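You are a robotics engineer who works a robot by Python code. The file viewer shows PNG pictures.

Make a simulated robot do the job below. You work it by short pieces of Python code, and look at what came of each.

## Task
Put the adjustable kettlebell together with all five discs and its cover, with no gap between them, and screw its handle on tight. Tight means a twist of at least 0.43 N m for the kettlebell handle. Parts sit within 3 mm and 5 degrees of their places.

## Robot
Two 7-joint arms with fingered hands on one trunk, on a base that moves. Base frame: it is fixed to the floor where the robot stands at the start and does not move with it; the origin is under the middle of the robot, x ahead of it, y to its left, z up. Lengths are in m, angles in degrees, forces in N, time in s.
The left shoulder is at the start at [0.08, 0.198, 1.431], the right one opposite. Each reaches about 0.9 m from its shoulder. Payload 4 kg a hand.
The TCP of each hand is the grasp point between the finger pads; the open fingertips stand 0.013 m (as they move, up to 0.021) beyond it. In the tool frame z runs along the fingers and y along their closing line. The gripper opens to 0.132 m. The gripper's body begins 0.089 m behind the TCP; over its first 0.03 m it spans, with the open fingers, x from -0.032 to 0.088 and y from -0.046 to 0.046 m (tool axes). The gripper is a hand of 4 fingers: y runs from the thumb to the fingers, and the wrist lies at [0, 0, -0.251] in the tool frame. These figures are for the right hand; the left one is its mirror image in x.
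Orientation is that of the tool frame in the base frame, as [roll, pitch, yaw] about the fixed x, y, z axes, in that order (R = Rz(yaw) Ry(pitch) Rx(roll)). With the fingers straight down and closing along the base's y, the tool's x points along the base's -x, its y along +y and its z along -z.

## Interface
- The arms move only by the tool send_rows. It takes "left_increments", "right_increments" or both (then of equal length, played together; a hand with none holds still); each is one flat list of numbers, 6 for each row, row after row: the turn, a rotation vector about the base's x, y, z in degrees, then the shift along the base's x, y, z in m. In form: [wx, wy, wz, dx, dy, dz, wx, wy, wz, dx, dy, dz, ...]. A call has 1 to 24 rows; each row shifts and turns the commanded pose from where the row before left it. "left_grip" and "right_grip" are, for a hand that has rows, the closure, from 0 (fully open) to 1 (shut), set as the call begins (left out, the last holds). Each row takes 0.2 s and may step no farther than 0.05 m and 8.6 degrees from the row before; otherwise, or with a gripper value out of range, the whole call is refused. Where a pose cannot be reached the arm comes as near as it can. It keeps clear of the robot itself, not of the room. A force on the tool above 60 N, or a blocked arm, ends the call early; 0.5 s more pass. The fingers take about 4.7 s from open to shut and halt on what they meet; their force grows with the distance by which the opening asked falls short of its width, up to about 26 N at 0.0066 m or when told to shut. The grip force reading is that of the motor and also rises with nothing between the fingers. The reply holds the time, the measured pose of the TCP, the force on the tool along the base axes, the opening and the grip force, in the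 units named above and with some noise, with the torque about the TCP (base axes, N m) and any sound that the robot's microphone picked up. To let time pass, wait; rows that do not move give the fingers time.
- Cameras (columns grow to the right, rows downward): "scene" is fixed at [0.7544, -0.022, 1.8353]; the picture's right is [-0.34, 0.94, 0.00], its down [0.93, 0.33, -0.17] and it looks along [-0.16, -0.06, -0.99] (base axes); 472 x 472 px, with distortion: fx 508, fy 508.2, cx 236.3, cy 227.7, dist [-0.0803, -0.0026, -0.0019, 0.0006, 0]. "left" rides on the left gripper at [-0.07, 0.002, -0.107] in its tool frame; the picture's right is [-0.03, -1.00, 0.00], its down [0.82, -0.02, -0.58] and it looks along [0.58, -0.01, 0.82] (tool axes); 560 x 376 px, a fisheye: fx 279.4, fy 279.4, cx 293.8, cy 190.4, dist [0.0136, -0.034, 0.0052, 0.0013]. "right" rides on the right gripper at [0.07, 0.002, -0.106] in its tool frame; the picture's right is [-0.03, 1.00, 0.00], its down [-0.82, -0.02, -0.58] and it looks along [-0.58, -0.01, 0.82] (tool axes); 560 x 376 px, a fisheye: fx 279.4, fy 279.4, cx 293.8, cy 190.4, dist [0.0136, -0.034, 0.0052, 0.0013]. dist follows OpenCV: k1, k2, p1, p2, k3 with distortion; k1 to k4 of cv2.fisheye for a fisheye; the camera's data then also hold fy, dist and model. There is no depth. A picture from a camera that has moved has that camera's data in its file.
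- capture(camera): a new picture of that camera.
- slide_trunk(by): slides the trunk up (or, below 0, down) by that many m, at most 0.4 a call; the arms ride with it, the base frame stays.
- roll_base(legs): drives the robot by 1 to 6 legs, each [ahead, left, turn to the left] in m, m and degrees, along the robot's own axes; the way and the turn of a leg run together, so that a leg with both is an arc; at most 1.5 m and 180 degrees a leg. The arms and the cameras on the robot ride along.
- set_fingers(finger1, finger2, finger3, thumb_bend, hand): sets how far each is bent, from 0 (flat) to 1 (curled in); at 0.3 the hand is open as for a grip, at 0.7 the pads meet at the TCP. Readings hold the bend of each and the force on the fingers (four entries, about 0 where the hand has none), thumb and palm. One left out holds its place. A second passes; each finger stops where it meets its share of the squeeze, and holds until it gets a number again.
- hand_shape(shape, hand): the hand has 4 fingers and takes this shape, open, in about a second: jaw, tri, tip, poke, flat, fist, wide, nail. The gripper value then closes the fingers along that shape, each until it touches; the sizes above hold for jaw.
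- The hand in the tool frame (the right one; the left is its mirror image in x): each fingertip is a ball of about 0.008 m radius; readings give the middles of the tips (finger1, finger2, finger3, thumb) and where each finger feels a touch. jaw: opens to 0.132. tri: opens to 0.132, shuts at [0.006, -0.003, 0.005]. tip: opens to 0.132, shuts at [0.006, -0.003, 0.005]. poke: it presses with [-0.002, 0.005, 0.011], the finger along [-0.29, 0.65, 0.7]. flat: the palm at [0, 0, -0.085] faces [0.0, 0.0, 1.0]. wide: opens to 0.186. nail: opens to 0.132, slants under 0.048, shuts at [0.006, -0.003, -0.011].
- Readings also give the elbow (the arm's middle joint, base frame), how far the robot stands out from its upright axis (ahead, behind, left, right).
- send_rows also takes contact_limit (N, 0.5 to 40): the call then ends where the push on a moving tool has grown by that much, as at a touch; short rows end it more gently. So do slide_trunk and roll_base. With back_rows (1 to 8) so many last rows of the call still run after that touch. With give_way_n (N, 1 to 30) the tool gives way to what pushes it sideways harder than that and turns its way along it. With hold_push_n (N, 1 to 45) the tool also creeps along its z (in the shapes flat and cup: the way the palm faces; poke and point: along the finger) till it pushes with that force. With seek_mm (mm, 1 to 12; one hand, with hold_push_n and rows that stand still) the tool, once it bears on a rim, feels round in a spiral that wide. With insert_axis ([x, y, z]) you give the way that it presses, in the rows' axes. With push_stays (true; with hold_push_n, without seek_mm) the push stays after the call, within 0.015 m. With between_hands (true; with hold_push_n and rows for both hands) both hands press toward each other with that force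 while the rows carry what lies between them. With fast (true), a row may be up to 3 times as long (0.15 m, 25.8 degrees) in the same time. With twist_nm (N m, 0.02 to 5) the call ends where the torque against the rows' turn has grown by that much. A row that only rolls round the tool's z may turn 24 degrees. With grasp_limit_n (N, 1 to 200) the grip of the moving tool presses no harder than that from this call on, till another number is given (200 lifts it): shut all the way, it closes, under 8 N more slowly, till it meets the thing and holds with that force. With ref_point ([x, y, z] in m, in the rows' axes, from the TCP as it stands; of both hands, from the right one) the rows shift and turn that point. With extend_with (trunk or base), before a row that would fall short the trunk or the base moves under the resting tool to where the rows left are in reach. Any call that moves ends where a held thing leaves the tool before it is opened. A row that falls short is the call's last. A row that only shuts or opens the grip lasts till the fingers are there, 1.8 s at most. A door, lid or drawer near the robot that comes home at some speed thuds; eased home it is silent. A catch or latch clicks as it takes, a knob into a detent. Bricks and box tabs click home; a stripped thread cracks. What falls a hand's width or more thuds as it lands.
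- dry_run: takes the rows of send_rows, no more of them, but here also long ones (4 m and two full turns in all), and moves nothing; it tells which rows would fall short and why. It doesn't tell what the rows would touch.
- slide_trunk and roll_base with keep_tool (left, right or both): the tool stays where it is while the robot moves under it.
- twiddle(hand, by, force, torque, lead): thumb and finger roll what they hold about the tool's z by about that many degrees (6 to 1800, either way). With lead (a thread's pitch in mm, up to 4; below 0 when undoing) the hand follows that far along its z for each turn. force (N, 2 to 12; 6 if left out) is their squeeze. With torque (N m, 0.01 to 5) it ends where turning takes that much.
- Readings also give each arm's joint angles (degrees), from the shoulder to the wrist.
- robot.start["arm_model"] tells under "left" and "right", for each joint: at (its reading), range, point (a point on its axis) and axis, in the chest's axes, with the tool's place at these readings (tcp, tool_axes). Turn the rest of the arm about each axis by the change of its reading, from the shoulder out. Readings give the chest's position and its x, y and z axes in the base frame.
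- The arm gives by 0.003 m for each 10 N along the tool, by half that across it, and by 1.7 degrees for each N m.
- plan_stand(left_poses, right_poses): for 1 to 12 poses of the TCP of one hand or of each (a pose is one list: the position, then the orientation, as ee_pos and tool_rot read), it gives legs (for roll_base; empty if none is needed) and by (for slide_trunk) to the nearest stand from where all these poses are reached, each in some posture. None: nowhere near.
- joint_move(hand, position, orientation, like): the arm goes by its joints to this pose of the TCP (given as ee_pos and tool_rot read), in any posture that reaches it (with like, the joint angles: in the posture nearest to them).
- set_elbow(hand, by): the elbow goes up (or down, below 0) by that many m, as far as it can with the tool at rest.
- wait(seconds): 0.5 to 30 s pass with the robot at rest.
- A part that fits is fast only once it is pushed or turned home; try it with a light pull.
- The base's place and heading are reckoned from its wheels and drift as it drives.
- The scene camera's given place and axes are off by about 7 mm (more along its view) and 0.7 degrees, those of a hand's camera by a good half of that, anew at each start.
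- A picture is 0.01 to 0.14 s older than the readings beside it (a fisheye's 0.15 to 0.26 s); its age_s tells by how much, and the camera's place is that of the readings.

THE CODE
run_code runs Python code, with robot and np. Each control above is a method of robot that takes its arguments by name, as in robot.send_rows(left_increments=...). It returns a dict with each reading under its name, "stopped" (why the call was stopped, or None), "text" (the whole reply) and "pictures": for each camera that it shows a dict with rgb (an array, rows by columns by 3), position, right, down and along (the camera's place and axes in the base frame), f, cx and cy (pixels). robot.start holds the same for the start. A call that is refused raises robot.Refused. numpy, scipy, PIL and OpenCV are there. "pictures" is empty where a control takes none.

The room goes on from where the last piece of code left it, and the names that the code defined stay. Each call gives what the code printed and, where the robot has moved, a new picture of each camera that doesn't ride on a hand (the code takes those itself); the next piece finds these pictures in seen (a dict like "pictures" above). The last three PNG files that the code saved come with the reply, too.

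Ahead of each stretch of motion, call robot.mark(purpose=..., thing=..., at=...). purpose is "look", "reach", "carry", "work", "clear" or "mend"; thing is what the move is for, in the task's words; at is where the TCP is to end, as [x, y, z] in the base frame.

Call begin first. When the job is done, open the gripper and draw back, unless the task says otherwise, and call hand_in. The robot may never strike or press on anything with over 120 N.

Request:
begin()

```text
The code runs in /workdir/runs/start0.
time: 0.0
left_ee_pos: [0.3151, 0.0456, 1.0402]
left_tool_rot: [-180.0, -0.1, 179.9]
left_ft_force: [-0.7, -0.7, 1.1]
left_ft_torque: [-0.02, -0.02, 0.0]
left_finger_gap: 0.1321
left_grip_force: 0.2
left_shape: jaw
left_bend: [0.3, 0.3, 0.3, 0.3]
left_finger forces: [0.1, 0.1, 0.0, 0.0, 0.0, 0.0]
left_fingertips: [[-0.0184, 0.0742, 0.0049], [0.0189, 0.0742, 0.0051], [0.0185, -0.0745, 0.0044], [-0.018, -0.0744, 0.0046]]
left_joint angles: [-33.0, -49.6, 79.7, 85.0, 114.8, 153.9, -122.1]
left_elbow: [0.0686, 0.2072, 1.194]
right_ee_pos: [0.3752, -0.2621, 1.0398]
right_tool_rot: [180.0, 0.0, 180.0]
right_ft_force: [-0.7, -0.7, -0.4]
right_ft_torque: [0.02, -0.02, 0.02]
right_finger_gap: 0.1318
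right_grip_force: 0.1
right_shape: jaw
right_bend: [0.3, 0.3, 0.3, 0.3]
right_finger forces: [0.0, 0.1, 0.1, 0.0, 0.0, 0.1]
right_fingertips: [[0.0181, 0.0751, 0.0047], [-0.0177, 0.074, 0.0046], [-0.0183, -0.0738, 0.0054], [0.0176, -0.0749, 0.005]]
right_joint angles: [12.5, -40.1, 73.9, 83.7, 108.2, 161.3, 5.7]
right_elbow: [0.0914, -0.2005, 1.1842]
trunk travel left (down, up): [-0.84, 0.0]
robot x, y, heading: [0.0009, -0.0018, 0.3]
stands out: [0.426, 0.275, 0.347, 0.346]
chest position: [0.002, -0.0011, 1.4297]
chest axes: [[1.0, 0.0, -0.0009], [0.0, 1.0, 0.0003], [0.0009, -0.0003, 1.0]]
at 0 s; pictures: scene
```

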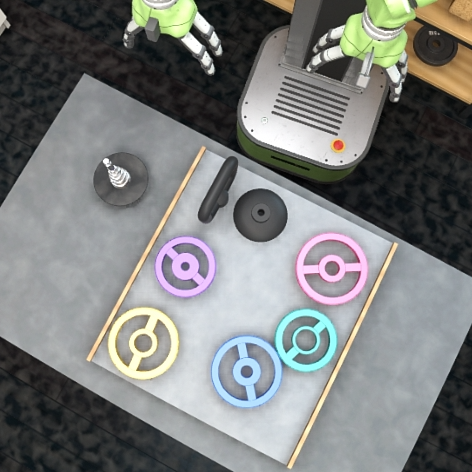

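```python
from PIL import Image
import cv2
print(robot.start.keys())
print(robot.start['arm_model'])
p=robot.start['pictures']['scene']
print({k:v for k,v in p.items() if k!='rgb'})
im=Image.fromarray(p['rgb']); im.resize((1416,1416),Image.LANCZOS).save('s.png')
for c in ['left','right']:
    r=robot.capture(camera=c); q=r['pictures'][c]
    print({k:v for k,v in q.items() if k!='rgb'})
    Image.fromarray(q['rgb']).resize((1120,752),Image.LANCZOS).save(c+'.png')
```

```text
dict_keys(['stopped', 'text', 'time', 'left_ee_pos', 'left_tool_rot', 'left_ft_force', 'left_ft_torque', 'left_finger_gap', 'left_grip_force', 'left_shape', 'left_bend', 'left_finger forces', 'left_fingertips', 'left_joint angles', 'left_elbow', 'right_ee_pos', 'right_tool_rot', 'right_ft_force', 'right_ft_torque', 'right_finger_gap', 'right_grip_force', 'right_shape', 'right_bend', 'right_finger forces', 'right_fingertips', 'right_joint angles', 'right_elbow', 'trunk travel left (down, up)', 'robot x, y, heading', 'stands out', 'chest position', 'chest axes', 'pictures', 'arm_model'])
{'left': {'at': [-33.04, -49.62, 79.68, 85.01, 114.83, 153.95, -122.12], 'range': [[-107.0, 107.0], [-66.0, 124.0], [-26.0, 95.0], [2.0, 147.0], [-164.0, 164.0], [-164.0, 164.0], [-172.0, 172.0]], 'point': [[0.0787, 0.198, 0.1002], [0.0787, 0.198, 0.0001], [-0.0284, 0.2677, -0.1088], [0.0683, 0.2048, -0.236], [0.1553, 0.1482, -0.2272], [0.3127, 0.0458, -0.1391], [0.3128, 0.0458, -0.2091]], 'axis': [[-0.0009, 0.0003, 1.0], [-0.5453, -0.8383, -0.0002], [-0.5453, -0.8383, -0.0002], [-0.5453, -0.8383, -0.0002], [-0.759, 0.4938, -0.4243], [-0.4609, 0.7336, 0.4994], [-0.0009, 0.0005, 1.0]], 'slides': [False, False, False, False, False, False, False], 'tcp': [0.313, 0.0457, -0.3905], 'tool_axes': [[-1.0, -0.0001, -0.0009], [-0.0001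, 1.0, -0.0005], [0.0009, -0.0005, -1.0]]}, 'right': {'at': [12.51, -40.14, 73.88, 83.71, 108.19, 161.35, 5.69], 'range': [[-107.0, 107.0], [-66.0, 124.0], [-26.0, 95.0], [2.0, 147.0], [-164.0, 164.0], [-164.0, 164.0], [-172.0, 172.0]], 'point': [[0.0787, -0.1971, 0.1003], [0.0787, -0.1971, 0.0003], [-0.0268, -0.1737, -0.1282], [0.0936, -0.2004, -0.2478], [0.1944, -0.2228, -0.2346], [0.374, -0.2627, -0.1388], [0.3742, -0.2627, -0.2088]], 'axis': [[0.0009, -0.0003, -1.0], [-0.2167, -0.9762, 0.0001], [-0.2167, -0.9762, 0.0001], [-0.2167, -0.9762, 0.0001], [0.8659, -0.1921, 0.4618], [0.8625, 0.0855, -0.4987], [0.0017, -0.0003, -1.0]], 'slides': [False, False, False, False, False, False, False], 'tcp': [0.3745, -0.2627, -0.3902], 'tool_axes': [[-1.0, 0.0003, -0.0017], [0.0003, 1.0, -0.0003], [0.0017, -0.0003, -1.0]]}}
{'position': array([ 0.7544, -0.022 ,  1.8353]), 'right': array([-0.3394,  0.9407,  0.    ]), 'down': array([ 0.9268,  0.3344, -0.171 ]), 'along': array([-0.1608, -0.058 , -0.9853]), 'f': 508.0, 'cx': 236.3, 'cy': 227.7, 'fy': 508.2, 'dist': array([-0.0803, -0.0026, -0.0019,  0.0006,  0.    ]), 'model': 'radial', 'age_s': 0.086}
{'position': array([0.3837, 0.0451, 1.1461]), 'right': array([ 2.620e-02, -9.997e-01, -2.000e-04]), 'down': array([-0.8162, -0.0215,  0.5774]), 'along': array([-0.5772, -0.015 , -0.8164]), 'f': 279.4, 'cx': 293.8, 'cy': 190.4, 'fy': 279.4, 'dist': array([ 0.0136, -0.034 ,  0.0052,  0.0013]), 'model': 'fisheye', 'age_s': 0.216}
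{'position': array([ 0.3073, -0.2623,  1.1462]), 'right': array([ 2.510e-02,  9.997e-01, -1.000e-04]), 'down': array([ 0.8161, -0.0205,  0.5776]), 'along': array([ 0.5775, -0.0146, -0.8163]), 'f': 279.4, 'cx': 293.8, 'cy': 190.4, 'fy': 279.4, 'dist': array([ 0.0136, -0.034 ,  0.0052,  0.0013]), 'model': 'fisheye', 'age_s': 0.256}
at 0 s; pictures: s.png, left.png, right.png
```

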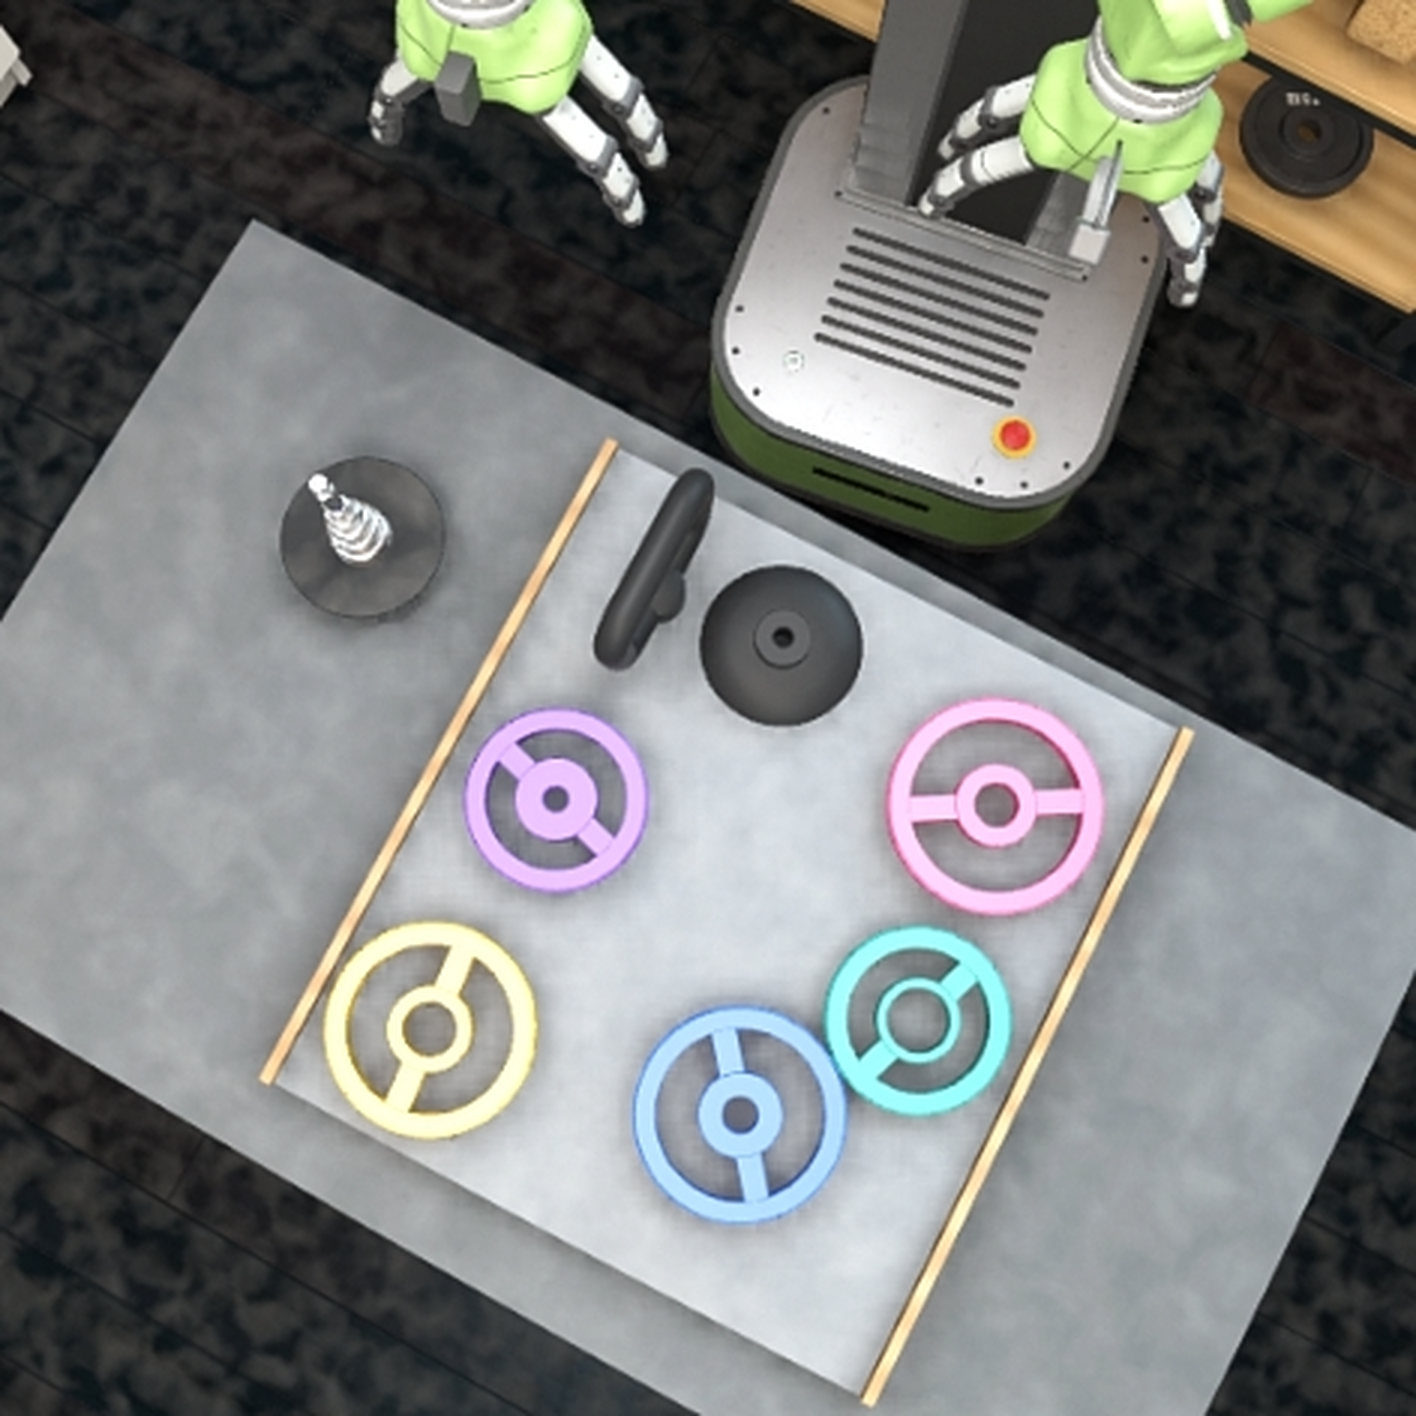

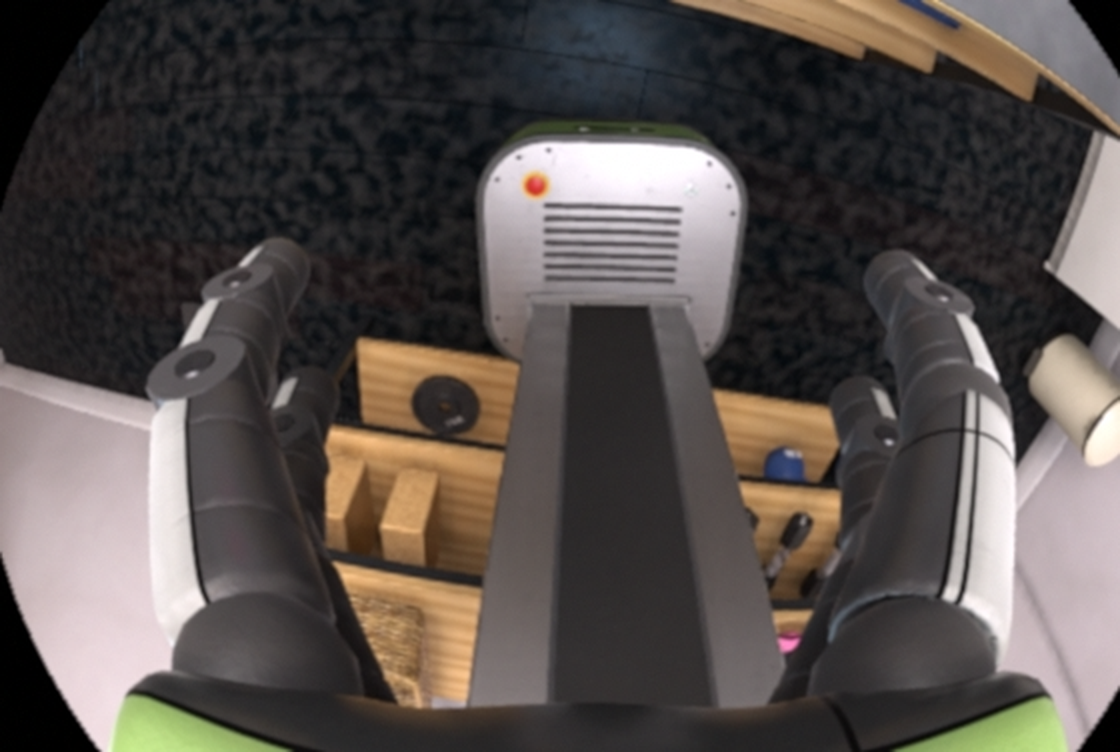

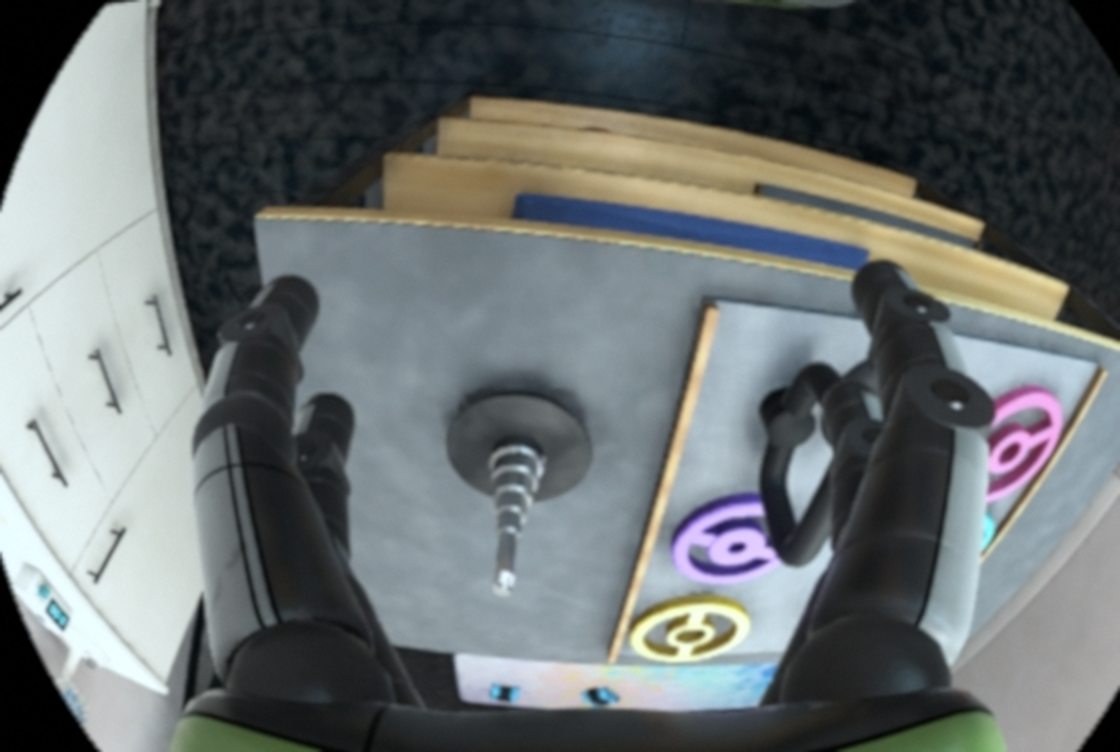

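```python
from scipy.spatial.transform import Rotation as Rot
from scipy.optimize import least_squares
np.set_printoptions(precision=4,suppress=True,linewidth=150)
def cap(c,n=6):
    qs=[robot.capture(camera=c)['pictures'][c] for i in range(n)]
    q=dict(qs[-1]); q['rgbf']=np.mean([a['rgb'].astype(float) for a in qs],0); q['rgb']=q['rgbf'].round().astype(np.uint8)
    for k in ['position','right','down','along']: q[k]=np.mean([a[k] for a in qs],0)
    return q
def camR(q):
    M=np.array([q['right'],q['down'],q['along']]).T
    u,s,v=np.linalg.svd(M); return u@v
def K(q): return np.array([[q['f'],0,q['cx']],[0,q['fy'],q['cy']],[0,0,1.]])
def proj(q,P):
    P=np.atleast_2d(np.array(P,float)); c=(P-q['position'])@camR(q)
    if q['model']=='fisheye':
        r=np.hypot(c[:,0],c[:,1]); th=np.arctan2(r,c[:,2]); k=q['dist']
        td=th*(1+k[0]*th**2+k[1]*th**4+k[2]*th**6+k[3]*th**8)
        return np.c_[q['cx']+q['f']*td*c[:,0]/r,q['cy']+q['fy']*td*c[:,1]/r]
    return cv2.projectPoints(c,np.zeros(3),np.zeros(3),K(q),np.array(q['dist']))[0][:,0]
def ray(q,uv):
    uv=np.atleast_2d(np.array(uv,float))
    if q['model']=='fisheye':
        x=(uv[:,0]-q['cx'])/q['f'];y=(uv[:,1]-q['cy'])/q['fy'];td=np.hypot(x,y);th=td.copy();k=q['dist']
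        for i in range(30): th=td/(1+k[0]*th**2+k[1]*th**4+k[2]*th**6+k[3]*th**8)
        d=np.c_[np.sin(th)*x/td,np.sin(th)*y/td,np.cos(th)]
    else:
        n=cv2.undistortPoints(uv[:,None],K(q),np.array(q['dist']))[:,0]; d=np.c_[n,np.ones(len(n))]
    d=d@camR(q).T; return d/np.linalg.norm(d,axis=1)[:,None]
def onz(q,uv,z):
    d=ray(q,uv); return q['position']+d*((z-q['position'][2])/d[:,2])[:,None]
def tri(obs):
    A=np.zeros((3,3));b=np.zeros(3)
    for q,uv in obs:
        d=ray(q,uv)[0];M=np.eye(3)-np.outer(d,d);A+=M;b+=M@q['position']
    P=np.linalg.solve(A,b)
    return P,[np.round(proj(q,P)[0]-uv,2) for q,uv in obs]
def crop(q,x0,y0,x1,y1,s,name,pts=None,gamma=1,grid=10):
    a=q['rgbf'] if 'rgbf' in q else q['rgb'].astype(float)
    a=(255*(a/255)**gamma).astype(np.float32)
    a=cv2.resize(a[y0:y1,x0:x1],None,fx=s,fy=s,interpolation=cv2.INTER_CUBIC).clip(0,255).astype(np.uint8).copy()
    if grid:
        for x in range((x0//grid+1)*grid,x1,grid):
            X=int((x-x0+.5)*s); cv2.line(a,(X,0),(X,8),(255,0,0),1); cv2.putText(a,str(x),(X-12,20),0,.35,(255,255,0),1)
        for y in range((y0//grid+1)*grid,y1,grid):
            Y=int((y-y0+.5)*s); cv2.line(a,(0,Y),(8,Y),(255,0,0),1); cv2.putText(a,str(y),(10,Y+4),0,.35,(255,255,0),1)
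    if pts is not None:
        for u,v in pts: cv2.circle(a,(int((u-x0+.5)*s),int((v-y0+.5)*s)),1,(255,0,0),-1)
    Image.fromarray(a).save(name)
S0=cap('scene',12);R0=cap('right',12)
crop(S0,80,135,300,255,6,'a.png',gamma=.7)
crop(R0,210,180,310,310,8,'b.png',gamma=.8)
crop(R0,300,140,460,340,6,'c.png',gamma=.6)
```

```text
at 0 s; pictures: a.png, b.png, c.png
```

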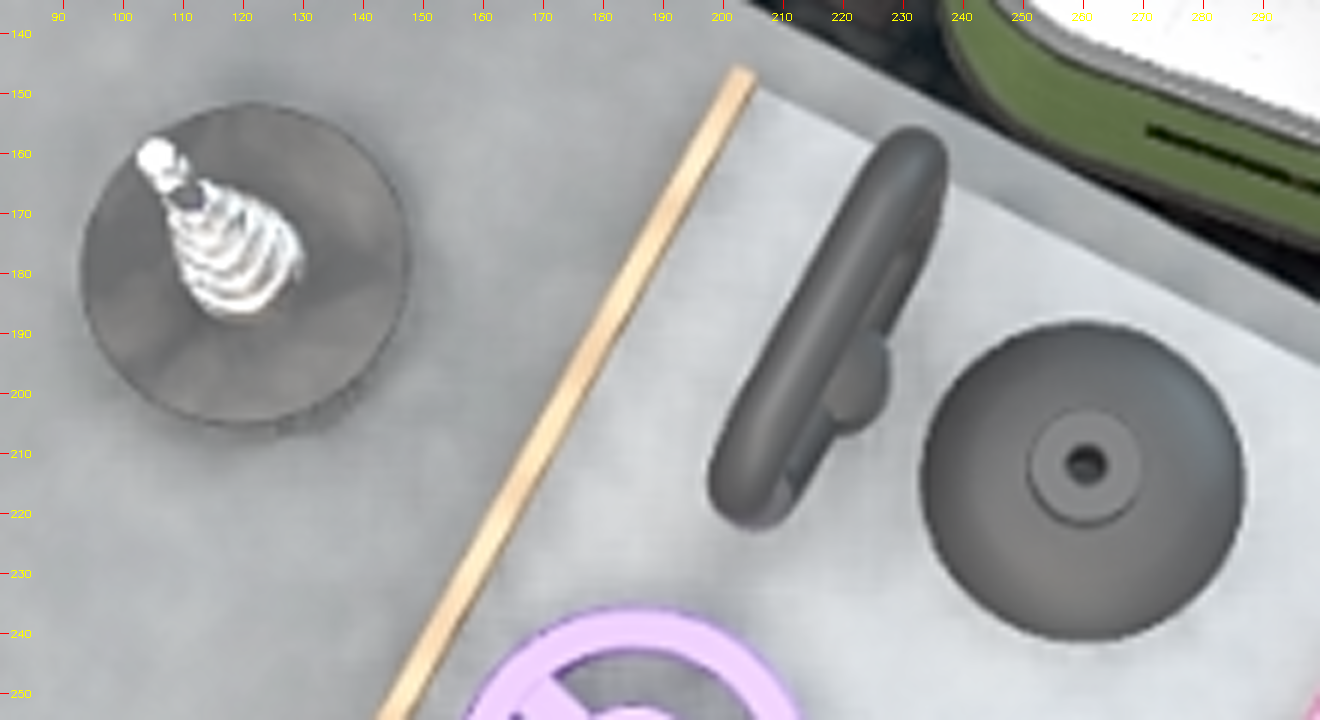

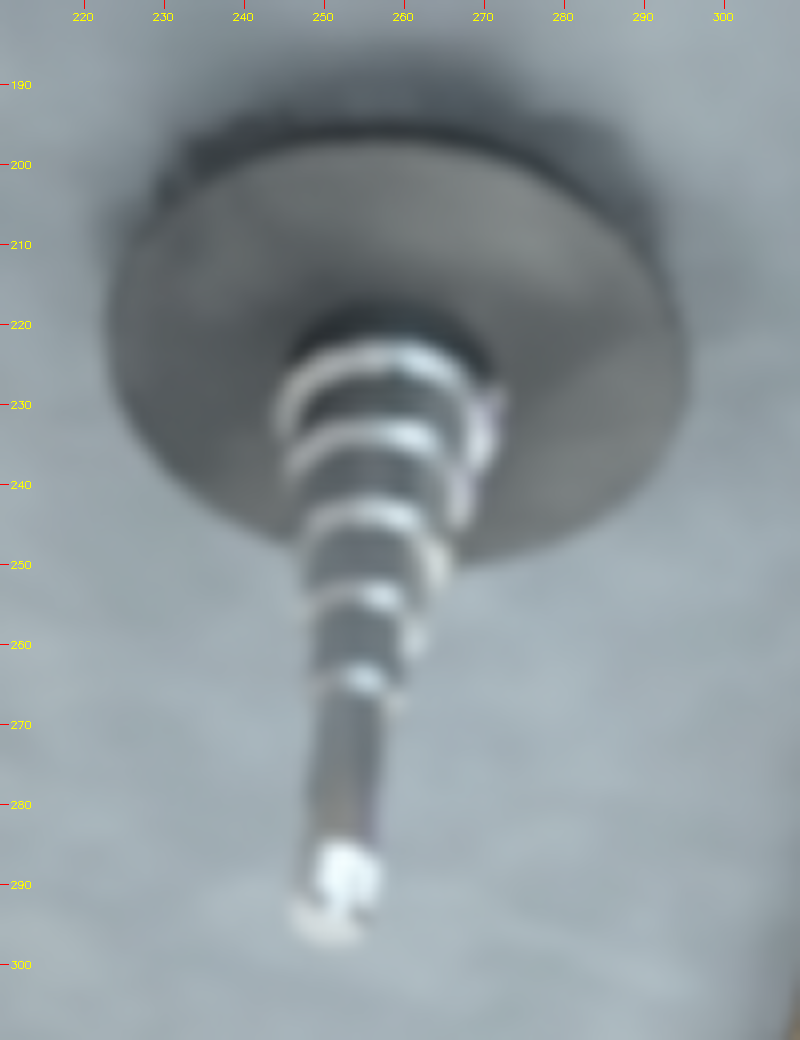

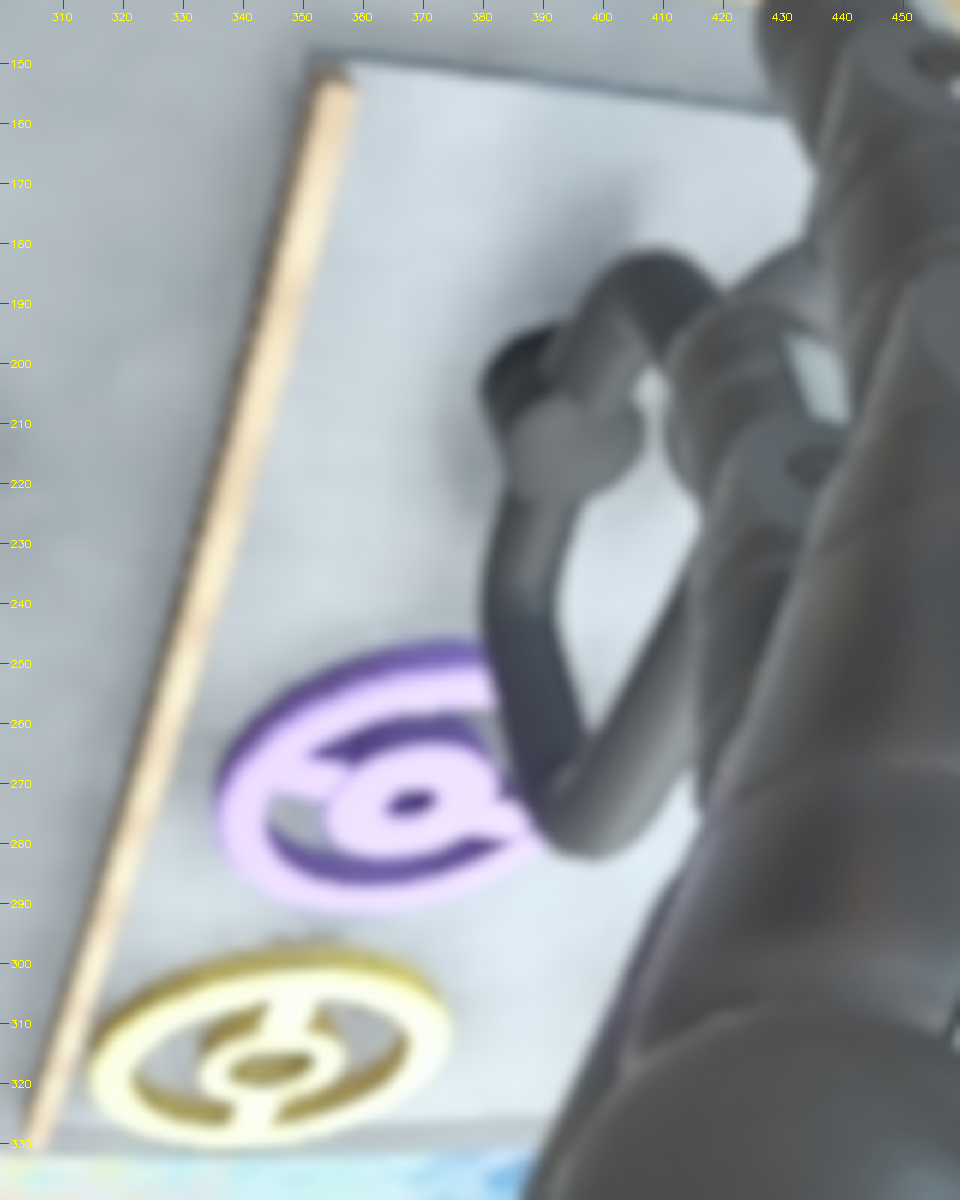

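```python
crop(S0,100,225,230,390,7,'a.png')
crop(S0,205,225,380,415,6,'b.png')
crop(R0,470,160,560,300,7,'c.png')
for n,a,b in [('post top',(105,160.3),(251.5,293)),('base',(120,177.8),(258.7,225.5)),('purple',(184.7,266),(367.7,273.1)),('yellow',(142.7,342.5),(344.6,317.5)),('rail near',(203.3,146.3),(355.8,153)),('rail far',(88.3,360),(305,331)),('table corner',(84,73),(128,109)),('pink',(332,268),(505.5,225))]:
    print(n,*tri([(S0,a),(R0,b)]))
```

```text
post top [ 0.5782 -0.3257  0.9687] [array([4.57, 1.8 ]), array([-7.08,  1.96])]
base [ 0.5774 -0.3264  0.853 ] [array([3.49, 1.03]), array([-4.77,  1.38])]
purple [ 0.6978 -0.1456  0.8514] [array([ 1.65, -0.02]), array([-1.7 ,  0.65])]
yellow [ 0.8626 -0.1689  0.8485] [array([2.11, 0.16]), array([-1.73,  0.6 ])]
rail near [ 0.4601 -0.1958  0.8586] [array([ 1.4 , -0.16]), array([-2.17,  1.  ])]
rail far [ 0.9309 -0.2556  0.8449] [array([2.27, 0.43]), array([-1.75,  0.55])]
table corner [ 0.3914 -0.49    0.8365] [array([3.83, 3.53]), array([-7.5 ,  0.24])]
pink [0.6055 0.1222 0.849 ] [array([-0.21,  0.1 ]), array([ 0.2 , -0.11])]
at 0 s; pictures: a.png, b.png, c.png
```

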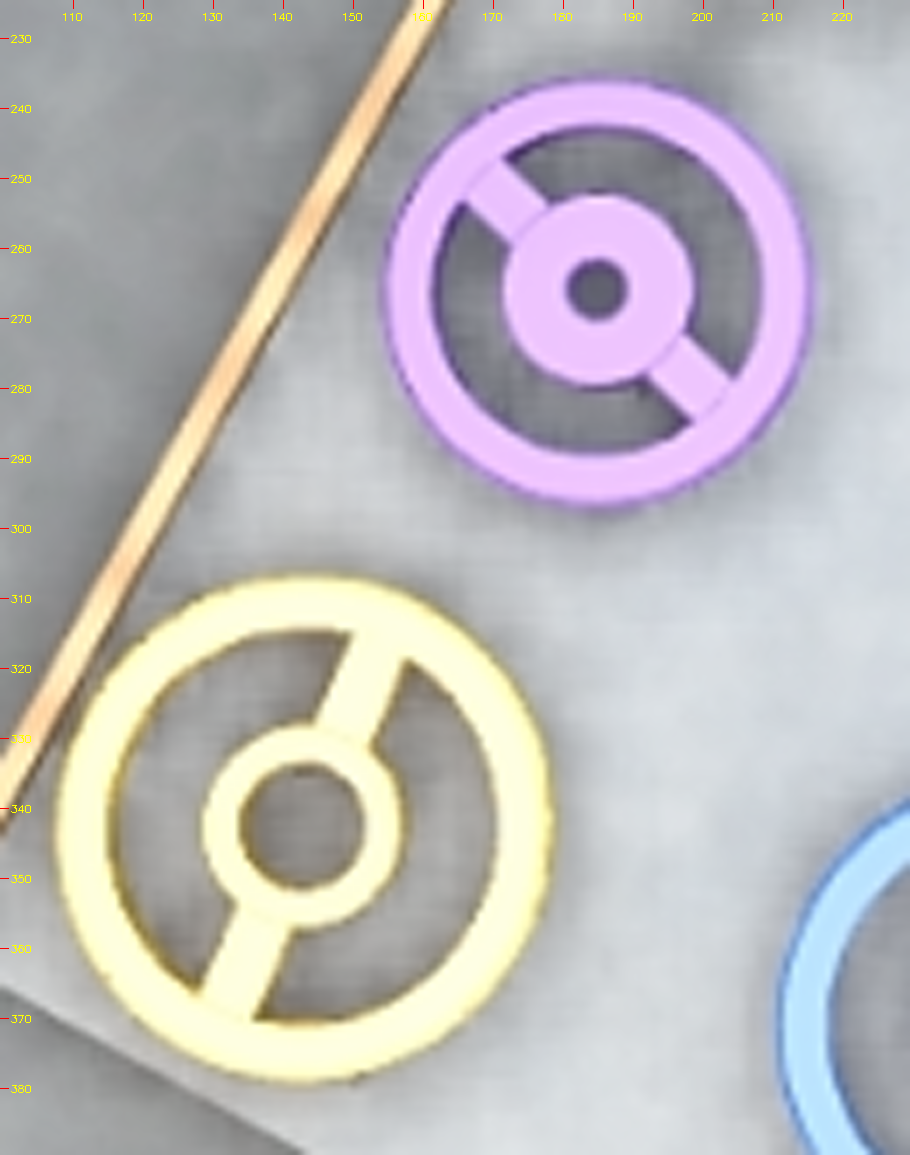

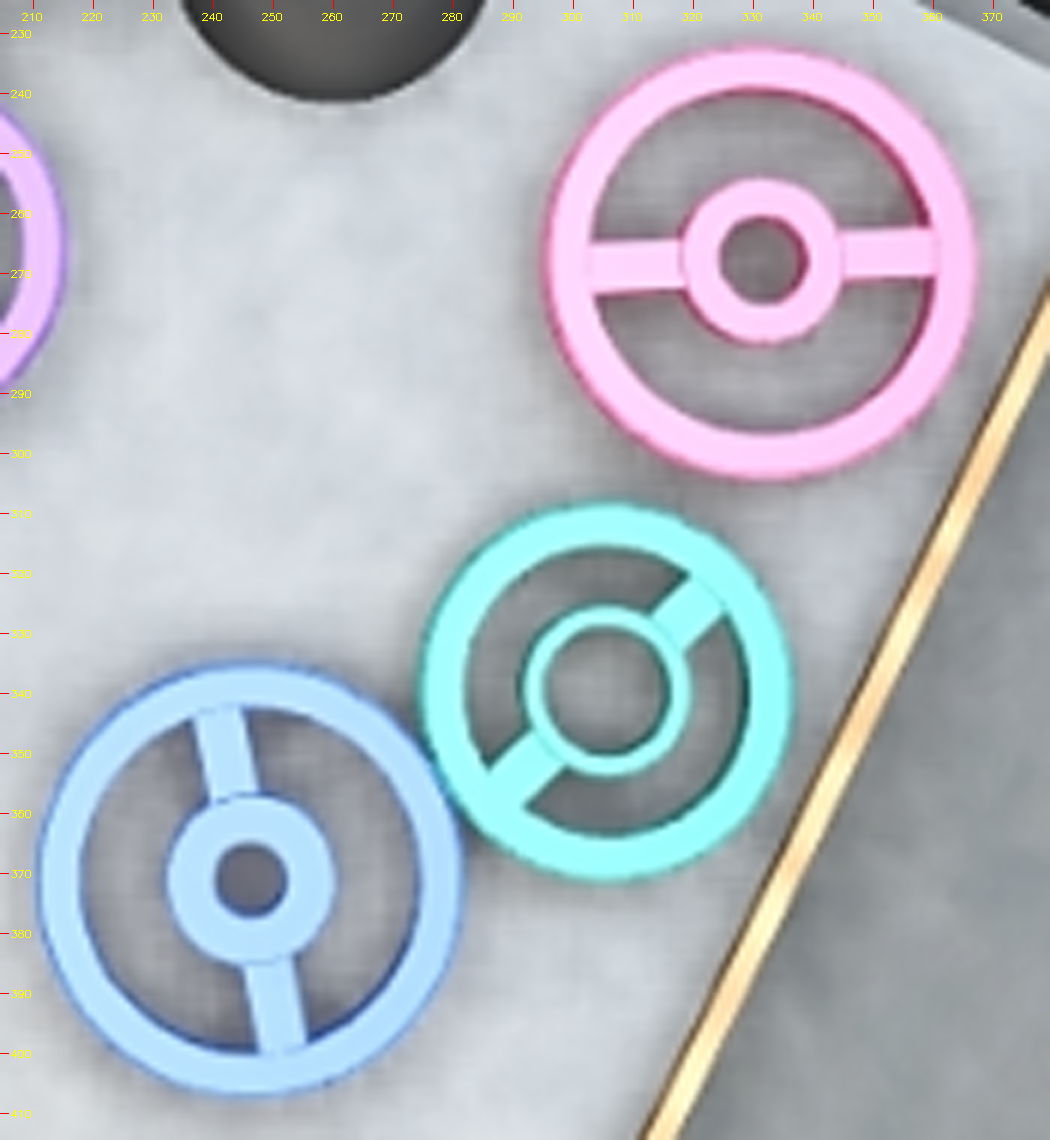

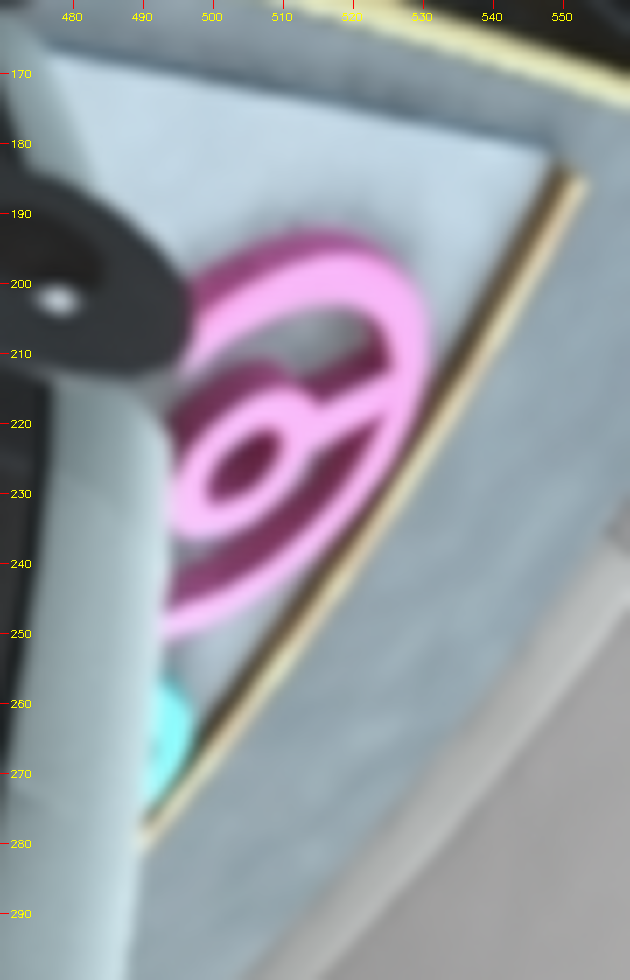

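```python
def state(n=5):
    rs=[robot.capture(camera='scene') for i in range(n)]
    return rs
r=robot.capture(camera='scene'); print(r.keys()); print(r['text'])
st=robot.start
def Rof(r,h): return Rot.from_euler('xyz',r[h+'_tool_rot'],degrees=True).as_matrix()
def tips(r,h): return np.array(r[h+'_ee_pos'])+np.array(r[h+'_fingertips'])@Rof(r,h).T
def ballpts(q,c,rad=.008,n=24):
    d=c-q['position'];d/=np.linalg.norm(d);a=np.cross(d,[1,0.1,0]);a/=np.linalg.norm(a);b=np.cross(d,a)
    t=np.linspace(0,2*np.pi,n,endpoint=False)
    return proj(q,c+rad*(np.outer(np.cos(t),a)+np.outer(np.sin(t),b)))
T=np.r_[tips(st,'left'),tips(st,'right')]
crop(S0,110,0,420,120,5,'a.png',pts=np.vstack([ballpts(S0,c) for c in T]),gamma=.6)
crop(R0,90,110,490,240,4,'b.png',pts=np.vstack([ballpts(R0,c) for c in T[4:]]),gamma=.6)
L0=cap('left',12)
crop(L0,90,100,490,240,4,'c.png',pts=np.vstack([ballpts(L0,c) for c in T[:4]]),gamma=.6)
```

```text
dict_keys(['stopped', 'text', 'taken', 'pictures'])
taken
at 0 s; pictures: a.png, b.png, c.png
```

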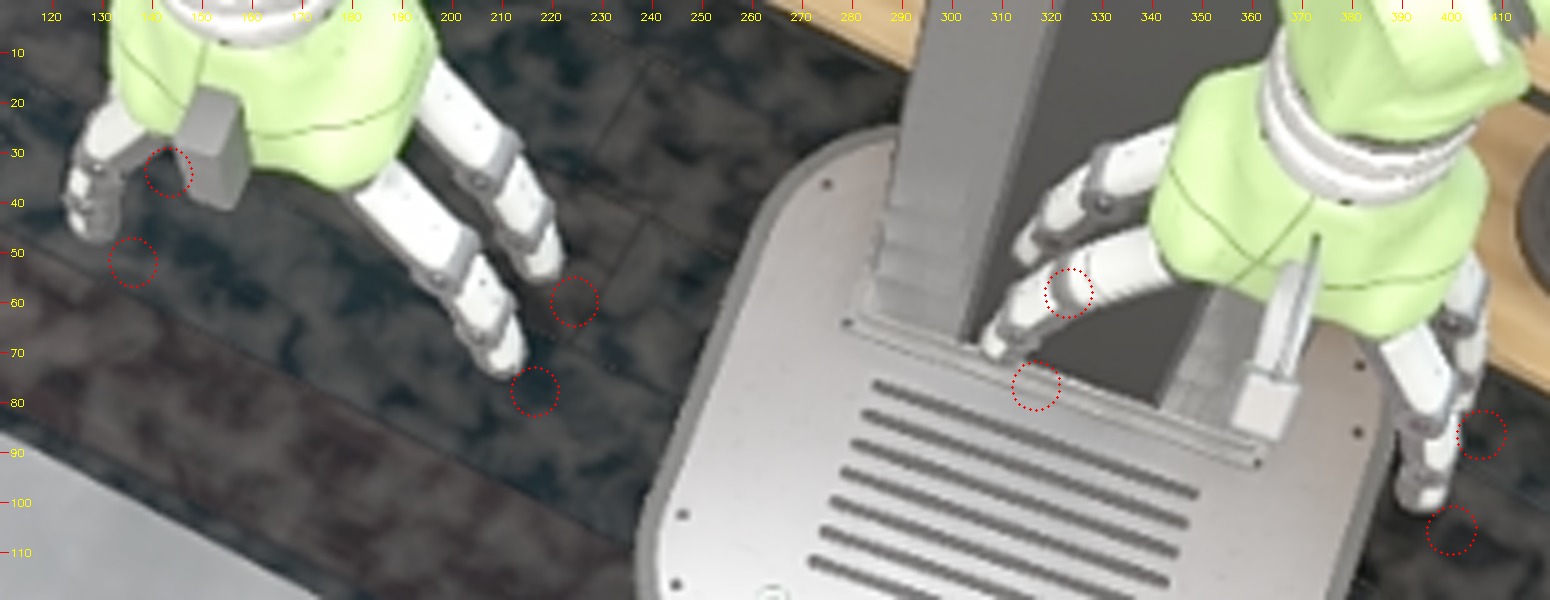

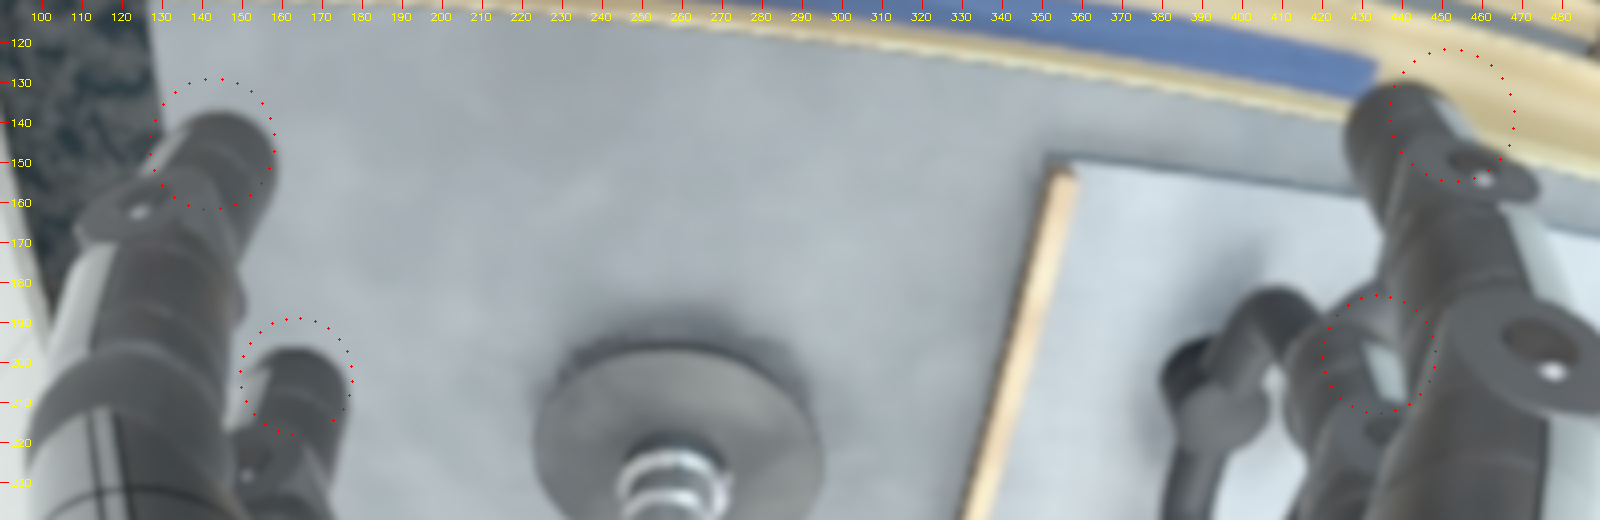

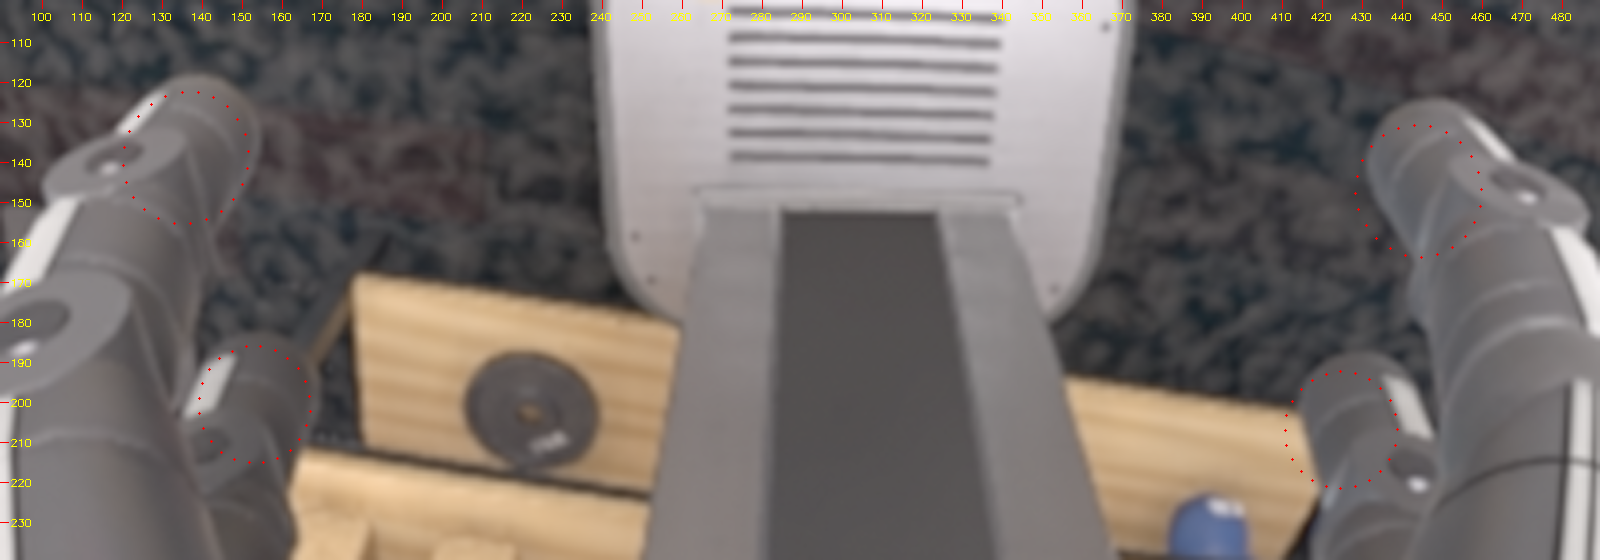

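```python
S0['cam']='scene';R0['cam']='right';L0['cam']='left'
CAL={'scene':np.zeros(6),'right':np.zeros(6),'left':np.zeros(6)}
def corr(q,cal=None):
    c=(cal or CAL)[q['cam']]; R=camR(q); o=dict(q)
    o['position']=q['position']+R@c[:3]; R2=R@Rot.from_rotvec(c[3:]).as_matrix()
    o['right'],o['down'],o['along']=R2.T; return o
known=[]
def addk(q,TT,prs,sig):
    pp=proj(q,TT)
    for a,b in prs:
        i=np.argmin(np.linalg.norm(pp-a,axis=1)); known.append((q,TT[i],np.array(b),sig))
def nomtips(r,h):
    t=np.array(r[h+'_fingertips']); t=np.sign(t)*[.018,.0743,.0049]
    return np.array(r[h+'_ee_pos'])+t@Rof(r,h).T
# tool pose from camera pose
CT={'right':(np.array([.07,.002,-.106]),None),'left':(np.array([-.07,.002,-.107]),None)}
for h,q in [('right',R0),('left',L0)]:
    print(h,(q['position']-st[h+'_ee_pos'])@Rof(st,h), Rof(st,h).T@camR(q))
TL,TR=nomtips(st,'left'),nomtips(st,'right')
addk(S0,np.r_[TL,TR],[((136.3,51.7),(128.5,43)),((216.6,77.7),(210,70)),((224.5,59.7),(217.7,51.3)),((316.8,76.4),(310.5,67.7)),((323.4,57.9),(317,48.5)),((399.8,105.3),(393.8,97))],.7)
addk(R0,TR,[((142.5,145.3),(144.3,151.8)),((163.5,203.3),(163.6,209.7)),((452.5,138.2),(440.3,144.8)),((434.2,198),(423.5,203.8))],1.)
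addk(L0,TL,[((136.2,138.7),(138.6,134.4)),((153.2,200.3),(155.2,197)),((444.2,147),(446.8,140.5)),((424.8,206.7),(427.5,201.6))],1.)
pts={}
for n,a,b,s in [('post top',(105,160.3),(251.5,293),1),('base',(120,177.8),(258.7,225.5),1),('purple',(184.7,266),(367.7,273.1),.4),('yellow',(142.7,342.5),(344.6,317.5),.4),('rail near',(203.3,146.3),(355.8,153),.7),('rail far',(88.3,360),(305,331),1),('table corner',(84,73),(128,109),1.5),('pink',(331.7,267.7),(504.2,226),.5),('railL near',(395,243),(552,185),1)]:
    pts[n]=[(S0,np.array(a),s*.7),(R0,np.array(b),s)]
def BA():
    names=list(pts); cams=['scene','right','left']
    x0=np.r_[np.concatenate([CAL[c] for c in cams]),np.concatenate([tri([(corr(q),uv) for q,uv,s in pts[n]])[0] for n in names])]
    pri={'scene':np.r_[.005,.005,.008,[np.radians(.5)]*3],'right':np.r_[.003,.003,.005,[np.radians(.3)]*3]};pri['left']=pri['right']
    def f(x):
        cal={c:x[6*i:6*i+6] for i,c in enumerate(cams)};P=dict(zip(names,x[18:].reshape(-1,3)))
        e=[cal[c]/pri[c] for c in cams]
        for q,X,uv,s in known: e.append((proj(corr(q,cal),X)[0]-uv)/s)
        for n in names:
            for q,uv,s in pts[n]: e.append((proj(corr(q,cal),P[n])[0]-uv)/s)
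        e.append((P['post top'][:2]-P['base'][:2])/.0005)
        ds=[n for n in ['purple','yellow','pink','blue','teal'] if n in P]
        e.append(np.array([P[n][2]-P['purple'][2] for n in ds[1:]])/.0003)
        e.append(np.array([P[n][2]-P['rail near'][2] for n in ['rail far','railL near']])/.0003)
        return np.concatenate(e)
    s=least_squares(f,x0,x_scale=.003)
    for i,c in enumerate(cams): CAL[c]=s.x[6*i:6*i+6]; print(c,CAL[c][:3],np.degrees(CAL[c][3:]))
    sd=np.sqrt(np.diag(np.linalg.inv(s.jac.T@s.jac)))[18:].reshape(-1,3)
    P=dict(zip(names,s.x[18:].reshape(-1,3)))
    for n,d in zip(names,sd): print(n,P[n],d,[np.round(proj(corr(q),P[n])[0]-uv,1) for q,uv,_ in pts[n]])
    print('cost',s.cost,[np.round(proj(corr(q),X)[0]-uv,1) for q,X,uv,_ in known])
    return P
P=BA()
Sc=corr(S0);Rc=corr(R0)
zt=P['purple'][2]
for n,uv in [('teal',(305.3,339.5)),('blue',(246.3,371)),('cover',(260,214.5))]: print(n,onz(Sc,uv,zt))
print('edge',onz(Sc,[(84,73),(471,277),(0,336)],P['table corner'][2]))
```

```text
right [ 0.0679 -0.0002 -0.1064] [[-0.0251 -0.816  -0.5774]
 [ 0.9997 -0.0205 -0.0146]
 [ 0.0001 -0.5776  0.8163]]
left [-0.0684 -0.0004 -0.106 ] [[-0.028   0.8171  0.5758]
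 [-0.9996 -0.0229 -0.016 ]
 [ 0.0001 -0.576   0.8175]]
scene [0.0025 0.0035 0.0029] [-0.653   0.5241  0.2138]
right [ 0.0027 -0.0026 -0.0065] [0.1141 0.0712 0.1318]
left [-0.0016  0.0024  0.0005] [ 0.0312 -0.0628  0.2154]
post top [ 0.585  -0.3191  0.9604] [0.0014 0.0011 0.0017] [array([0.6, 0.2]), array([-1.4,  0.2])]
base [ 0.585  -0.3192  0.8384] [0.0014 0.0011 0.0027] [array([0.3, 0.1]), array([0.1, 0.2])]
purple [ 0.7078 -0.1341  0.8411] [0.0015 0.001  0.0022] [array([-0.,  0.]), array([ 0.1, -0.1])]
yellow [ 0.8731 -0.159   0.8411] [0.0021 0.0014 0.0022] [array([-0., -0.]), array([ 0., -0.])]
rail near [ 0.4659 -0.184   0.8368] [0.0011 0.0009 0.0022] [array([ 0.1, -0. ]), array([-0.2,  0.1])]
rail far [ 0.941  -0.2471  0.8368] [0.0027 0.0019 0.0022] [array([-0.2,  0. ]), array([ 0.5, -0.4])]
table corner [ 0.3918 -0.4872  0.8197] [0.0019 0.0036 0.0054] [array([-0.3, -0.2]), array([0.5, 0. ])]
pink [0.6145 0.1383 0.8411] [0.0013 0.0015 0.0022] [array([ 0., -0.]), array([0. , 0.1])]
railL near [0.5243 0.2442 0.8368] [0.0017 0.0022 0.0022] [array([ 0.1, -0.2]), array([-0.3,  0.4])]
cost 13.899233894094834 [array([-0.1, -0.2]), array([-0.1, -0.6]), array([-0.5, -0.3]), array([0. , 0.3]), array([-0. ,  1.2]), array([ 0.2, -0.3]), array([0.2, 1. ]), array([-0.5, -1.1]), array([-0.2,  0.6]), array([ 1.3, -1. ]), array([-0.1,  0.7]), array([-0.4, -1.2]), array([0. , 1.1]), array([ 0.3, -0.6])]
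teal [[0.7631 0.1332 0.8411]]
blue [[0.8566 0.0459 0.8411]]
cover [[ 0.5617 -0.029   0.8411]]
edge [[ 0.3921 -0.4865  0.8197]
 [ 0.5351  0.4178  0.8197]
 [ 0.9631 -0.4352  0.8197]]
at 0 s; pictures: none, as the robot has not moved
```

```python
def circ(c,r,z=None,n=60):
    t=np.linspace(0,2*np.pi,n,endpoint=False); z=c[2] if z is None else z
    return np.c_[c[0]+r*np.cos(t),c[1]+r*np.sin(t),np.full(n,z)]
def diam(q,a,b,z): p=onz(q,[a,b],z); return np.linalg.norm(p[0]-p[1])
print('purple',diam(Sc,(154.2,266),(216.2,266),.835),diam(Sc,(161.2,266),(208.3,266),.841),diam(Sc,(171.3,266),(198.6,266),.841),diam(Sc,(180.2,266),(189.3,266),.841))
print('yellow',diam(Sc,(107.3,342.5),(178.7,342.5),.841),diam(Sc,(114.9,342.5),(170.7,342.5),.841),diam(Sc,(133.6,342.5),(151.8,342.5),.841))
print('pink',diam(Sc,(331.5,231.5),(331.5,304.2),.841),diam(Sc,(331.5,238.5),(331.5,296.5),.841),diam(Sc,(324,267.7),(339.3,267.7),.841))
print('teal',diam(Sc,(274,339.5),(337,339.5),.841),diam(Sc,(282,339.5),(329.5,339.5),.841),diam(Sc,(294.7,339.5),(316.2,339.5),.841))
print('blue',diam(Sc,(210.5,371),(282.3,371),.841),diam(Sc,(217.8,371),(274.7,371),.841),diam(Sc,(240,371),(252.5,371),.841))
print('base',diam(Sc,(92.8,178),(147.5,178),.838),'cover',diam(Sc,(232.7,214.5),(287.2,214.5),.828),diam(Sc,(250.8,212),(269.6,212),.86),diam(Sc,(256.9,212),(264,212),.86))
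pc=P['base']
m=[circ(pc,.056)]+[circ(pc,r,pc[2]+.016*(i+1),24) for i,r in enumerate([.02,.017,.014,.011,.008])]+[circ(pc,.006,.9604,16)]
crop(R0,210,180,310,310,8,'b.png',gamma=.8,pts=proj(Rc,np.vstack(m)))
m=[circ(P['purple'],.06),circ(P['purple'],.061,.825),circ(P['purple'],.027),circ(P['purple'],.027,.825),circ(P['yellow'],.071),circ(P['yellow'],.071,.825)]
crop(R0,300,230,410,340,9,'c.png',gamma=.8,pts=proj(Rc,np.vstack(m)))
print('handle hub top',*tri([(Sc,(218.6,197)),(Rc,(395.3,213.8))]))
print('handle far top',*tri([(Sc,(204.5,213)),(Rc,(398,273))]))
```

```text
purple 0.1220315914456786 0.09213774594825737 0.05339773437361651 0.017798563603611147
yellow 0.1376274517710528 0.10754297057413552 0.035069098321183996
pink 0.14287587755413808 0.11398607713293155 0.03020734602558215
teal 0.12156033850445389 0.09164349617568876 0.04147278588478466
blue 0.13678086459451427 0.10837911431775396 0.023803428014581417
base 0.1113314886401353 cover 0.1097160441218365 0.03666319821168591 0.013846126541717659
handle hub top [ 0.5579 -0.1173  0.8514] [array([ 0.07, -0.01]), array([-0.09,  0.04])]
handle far top [ 0.6082 -0.1229  0.9218] [array([ 0.9 , -0.09]), array([-1.09,  0.44])]
at 0 s; pictures: b.png, c.png
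```

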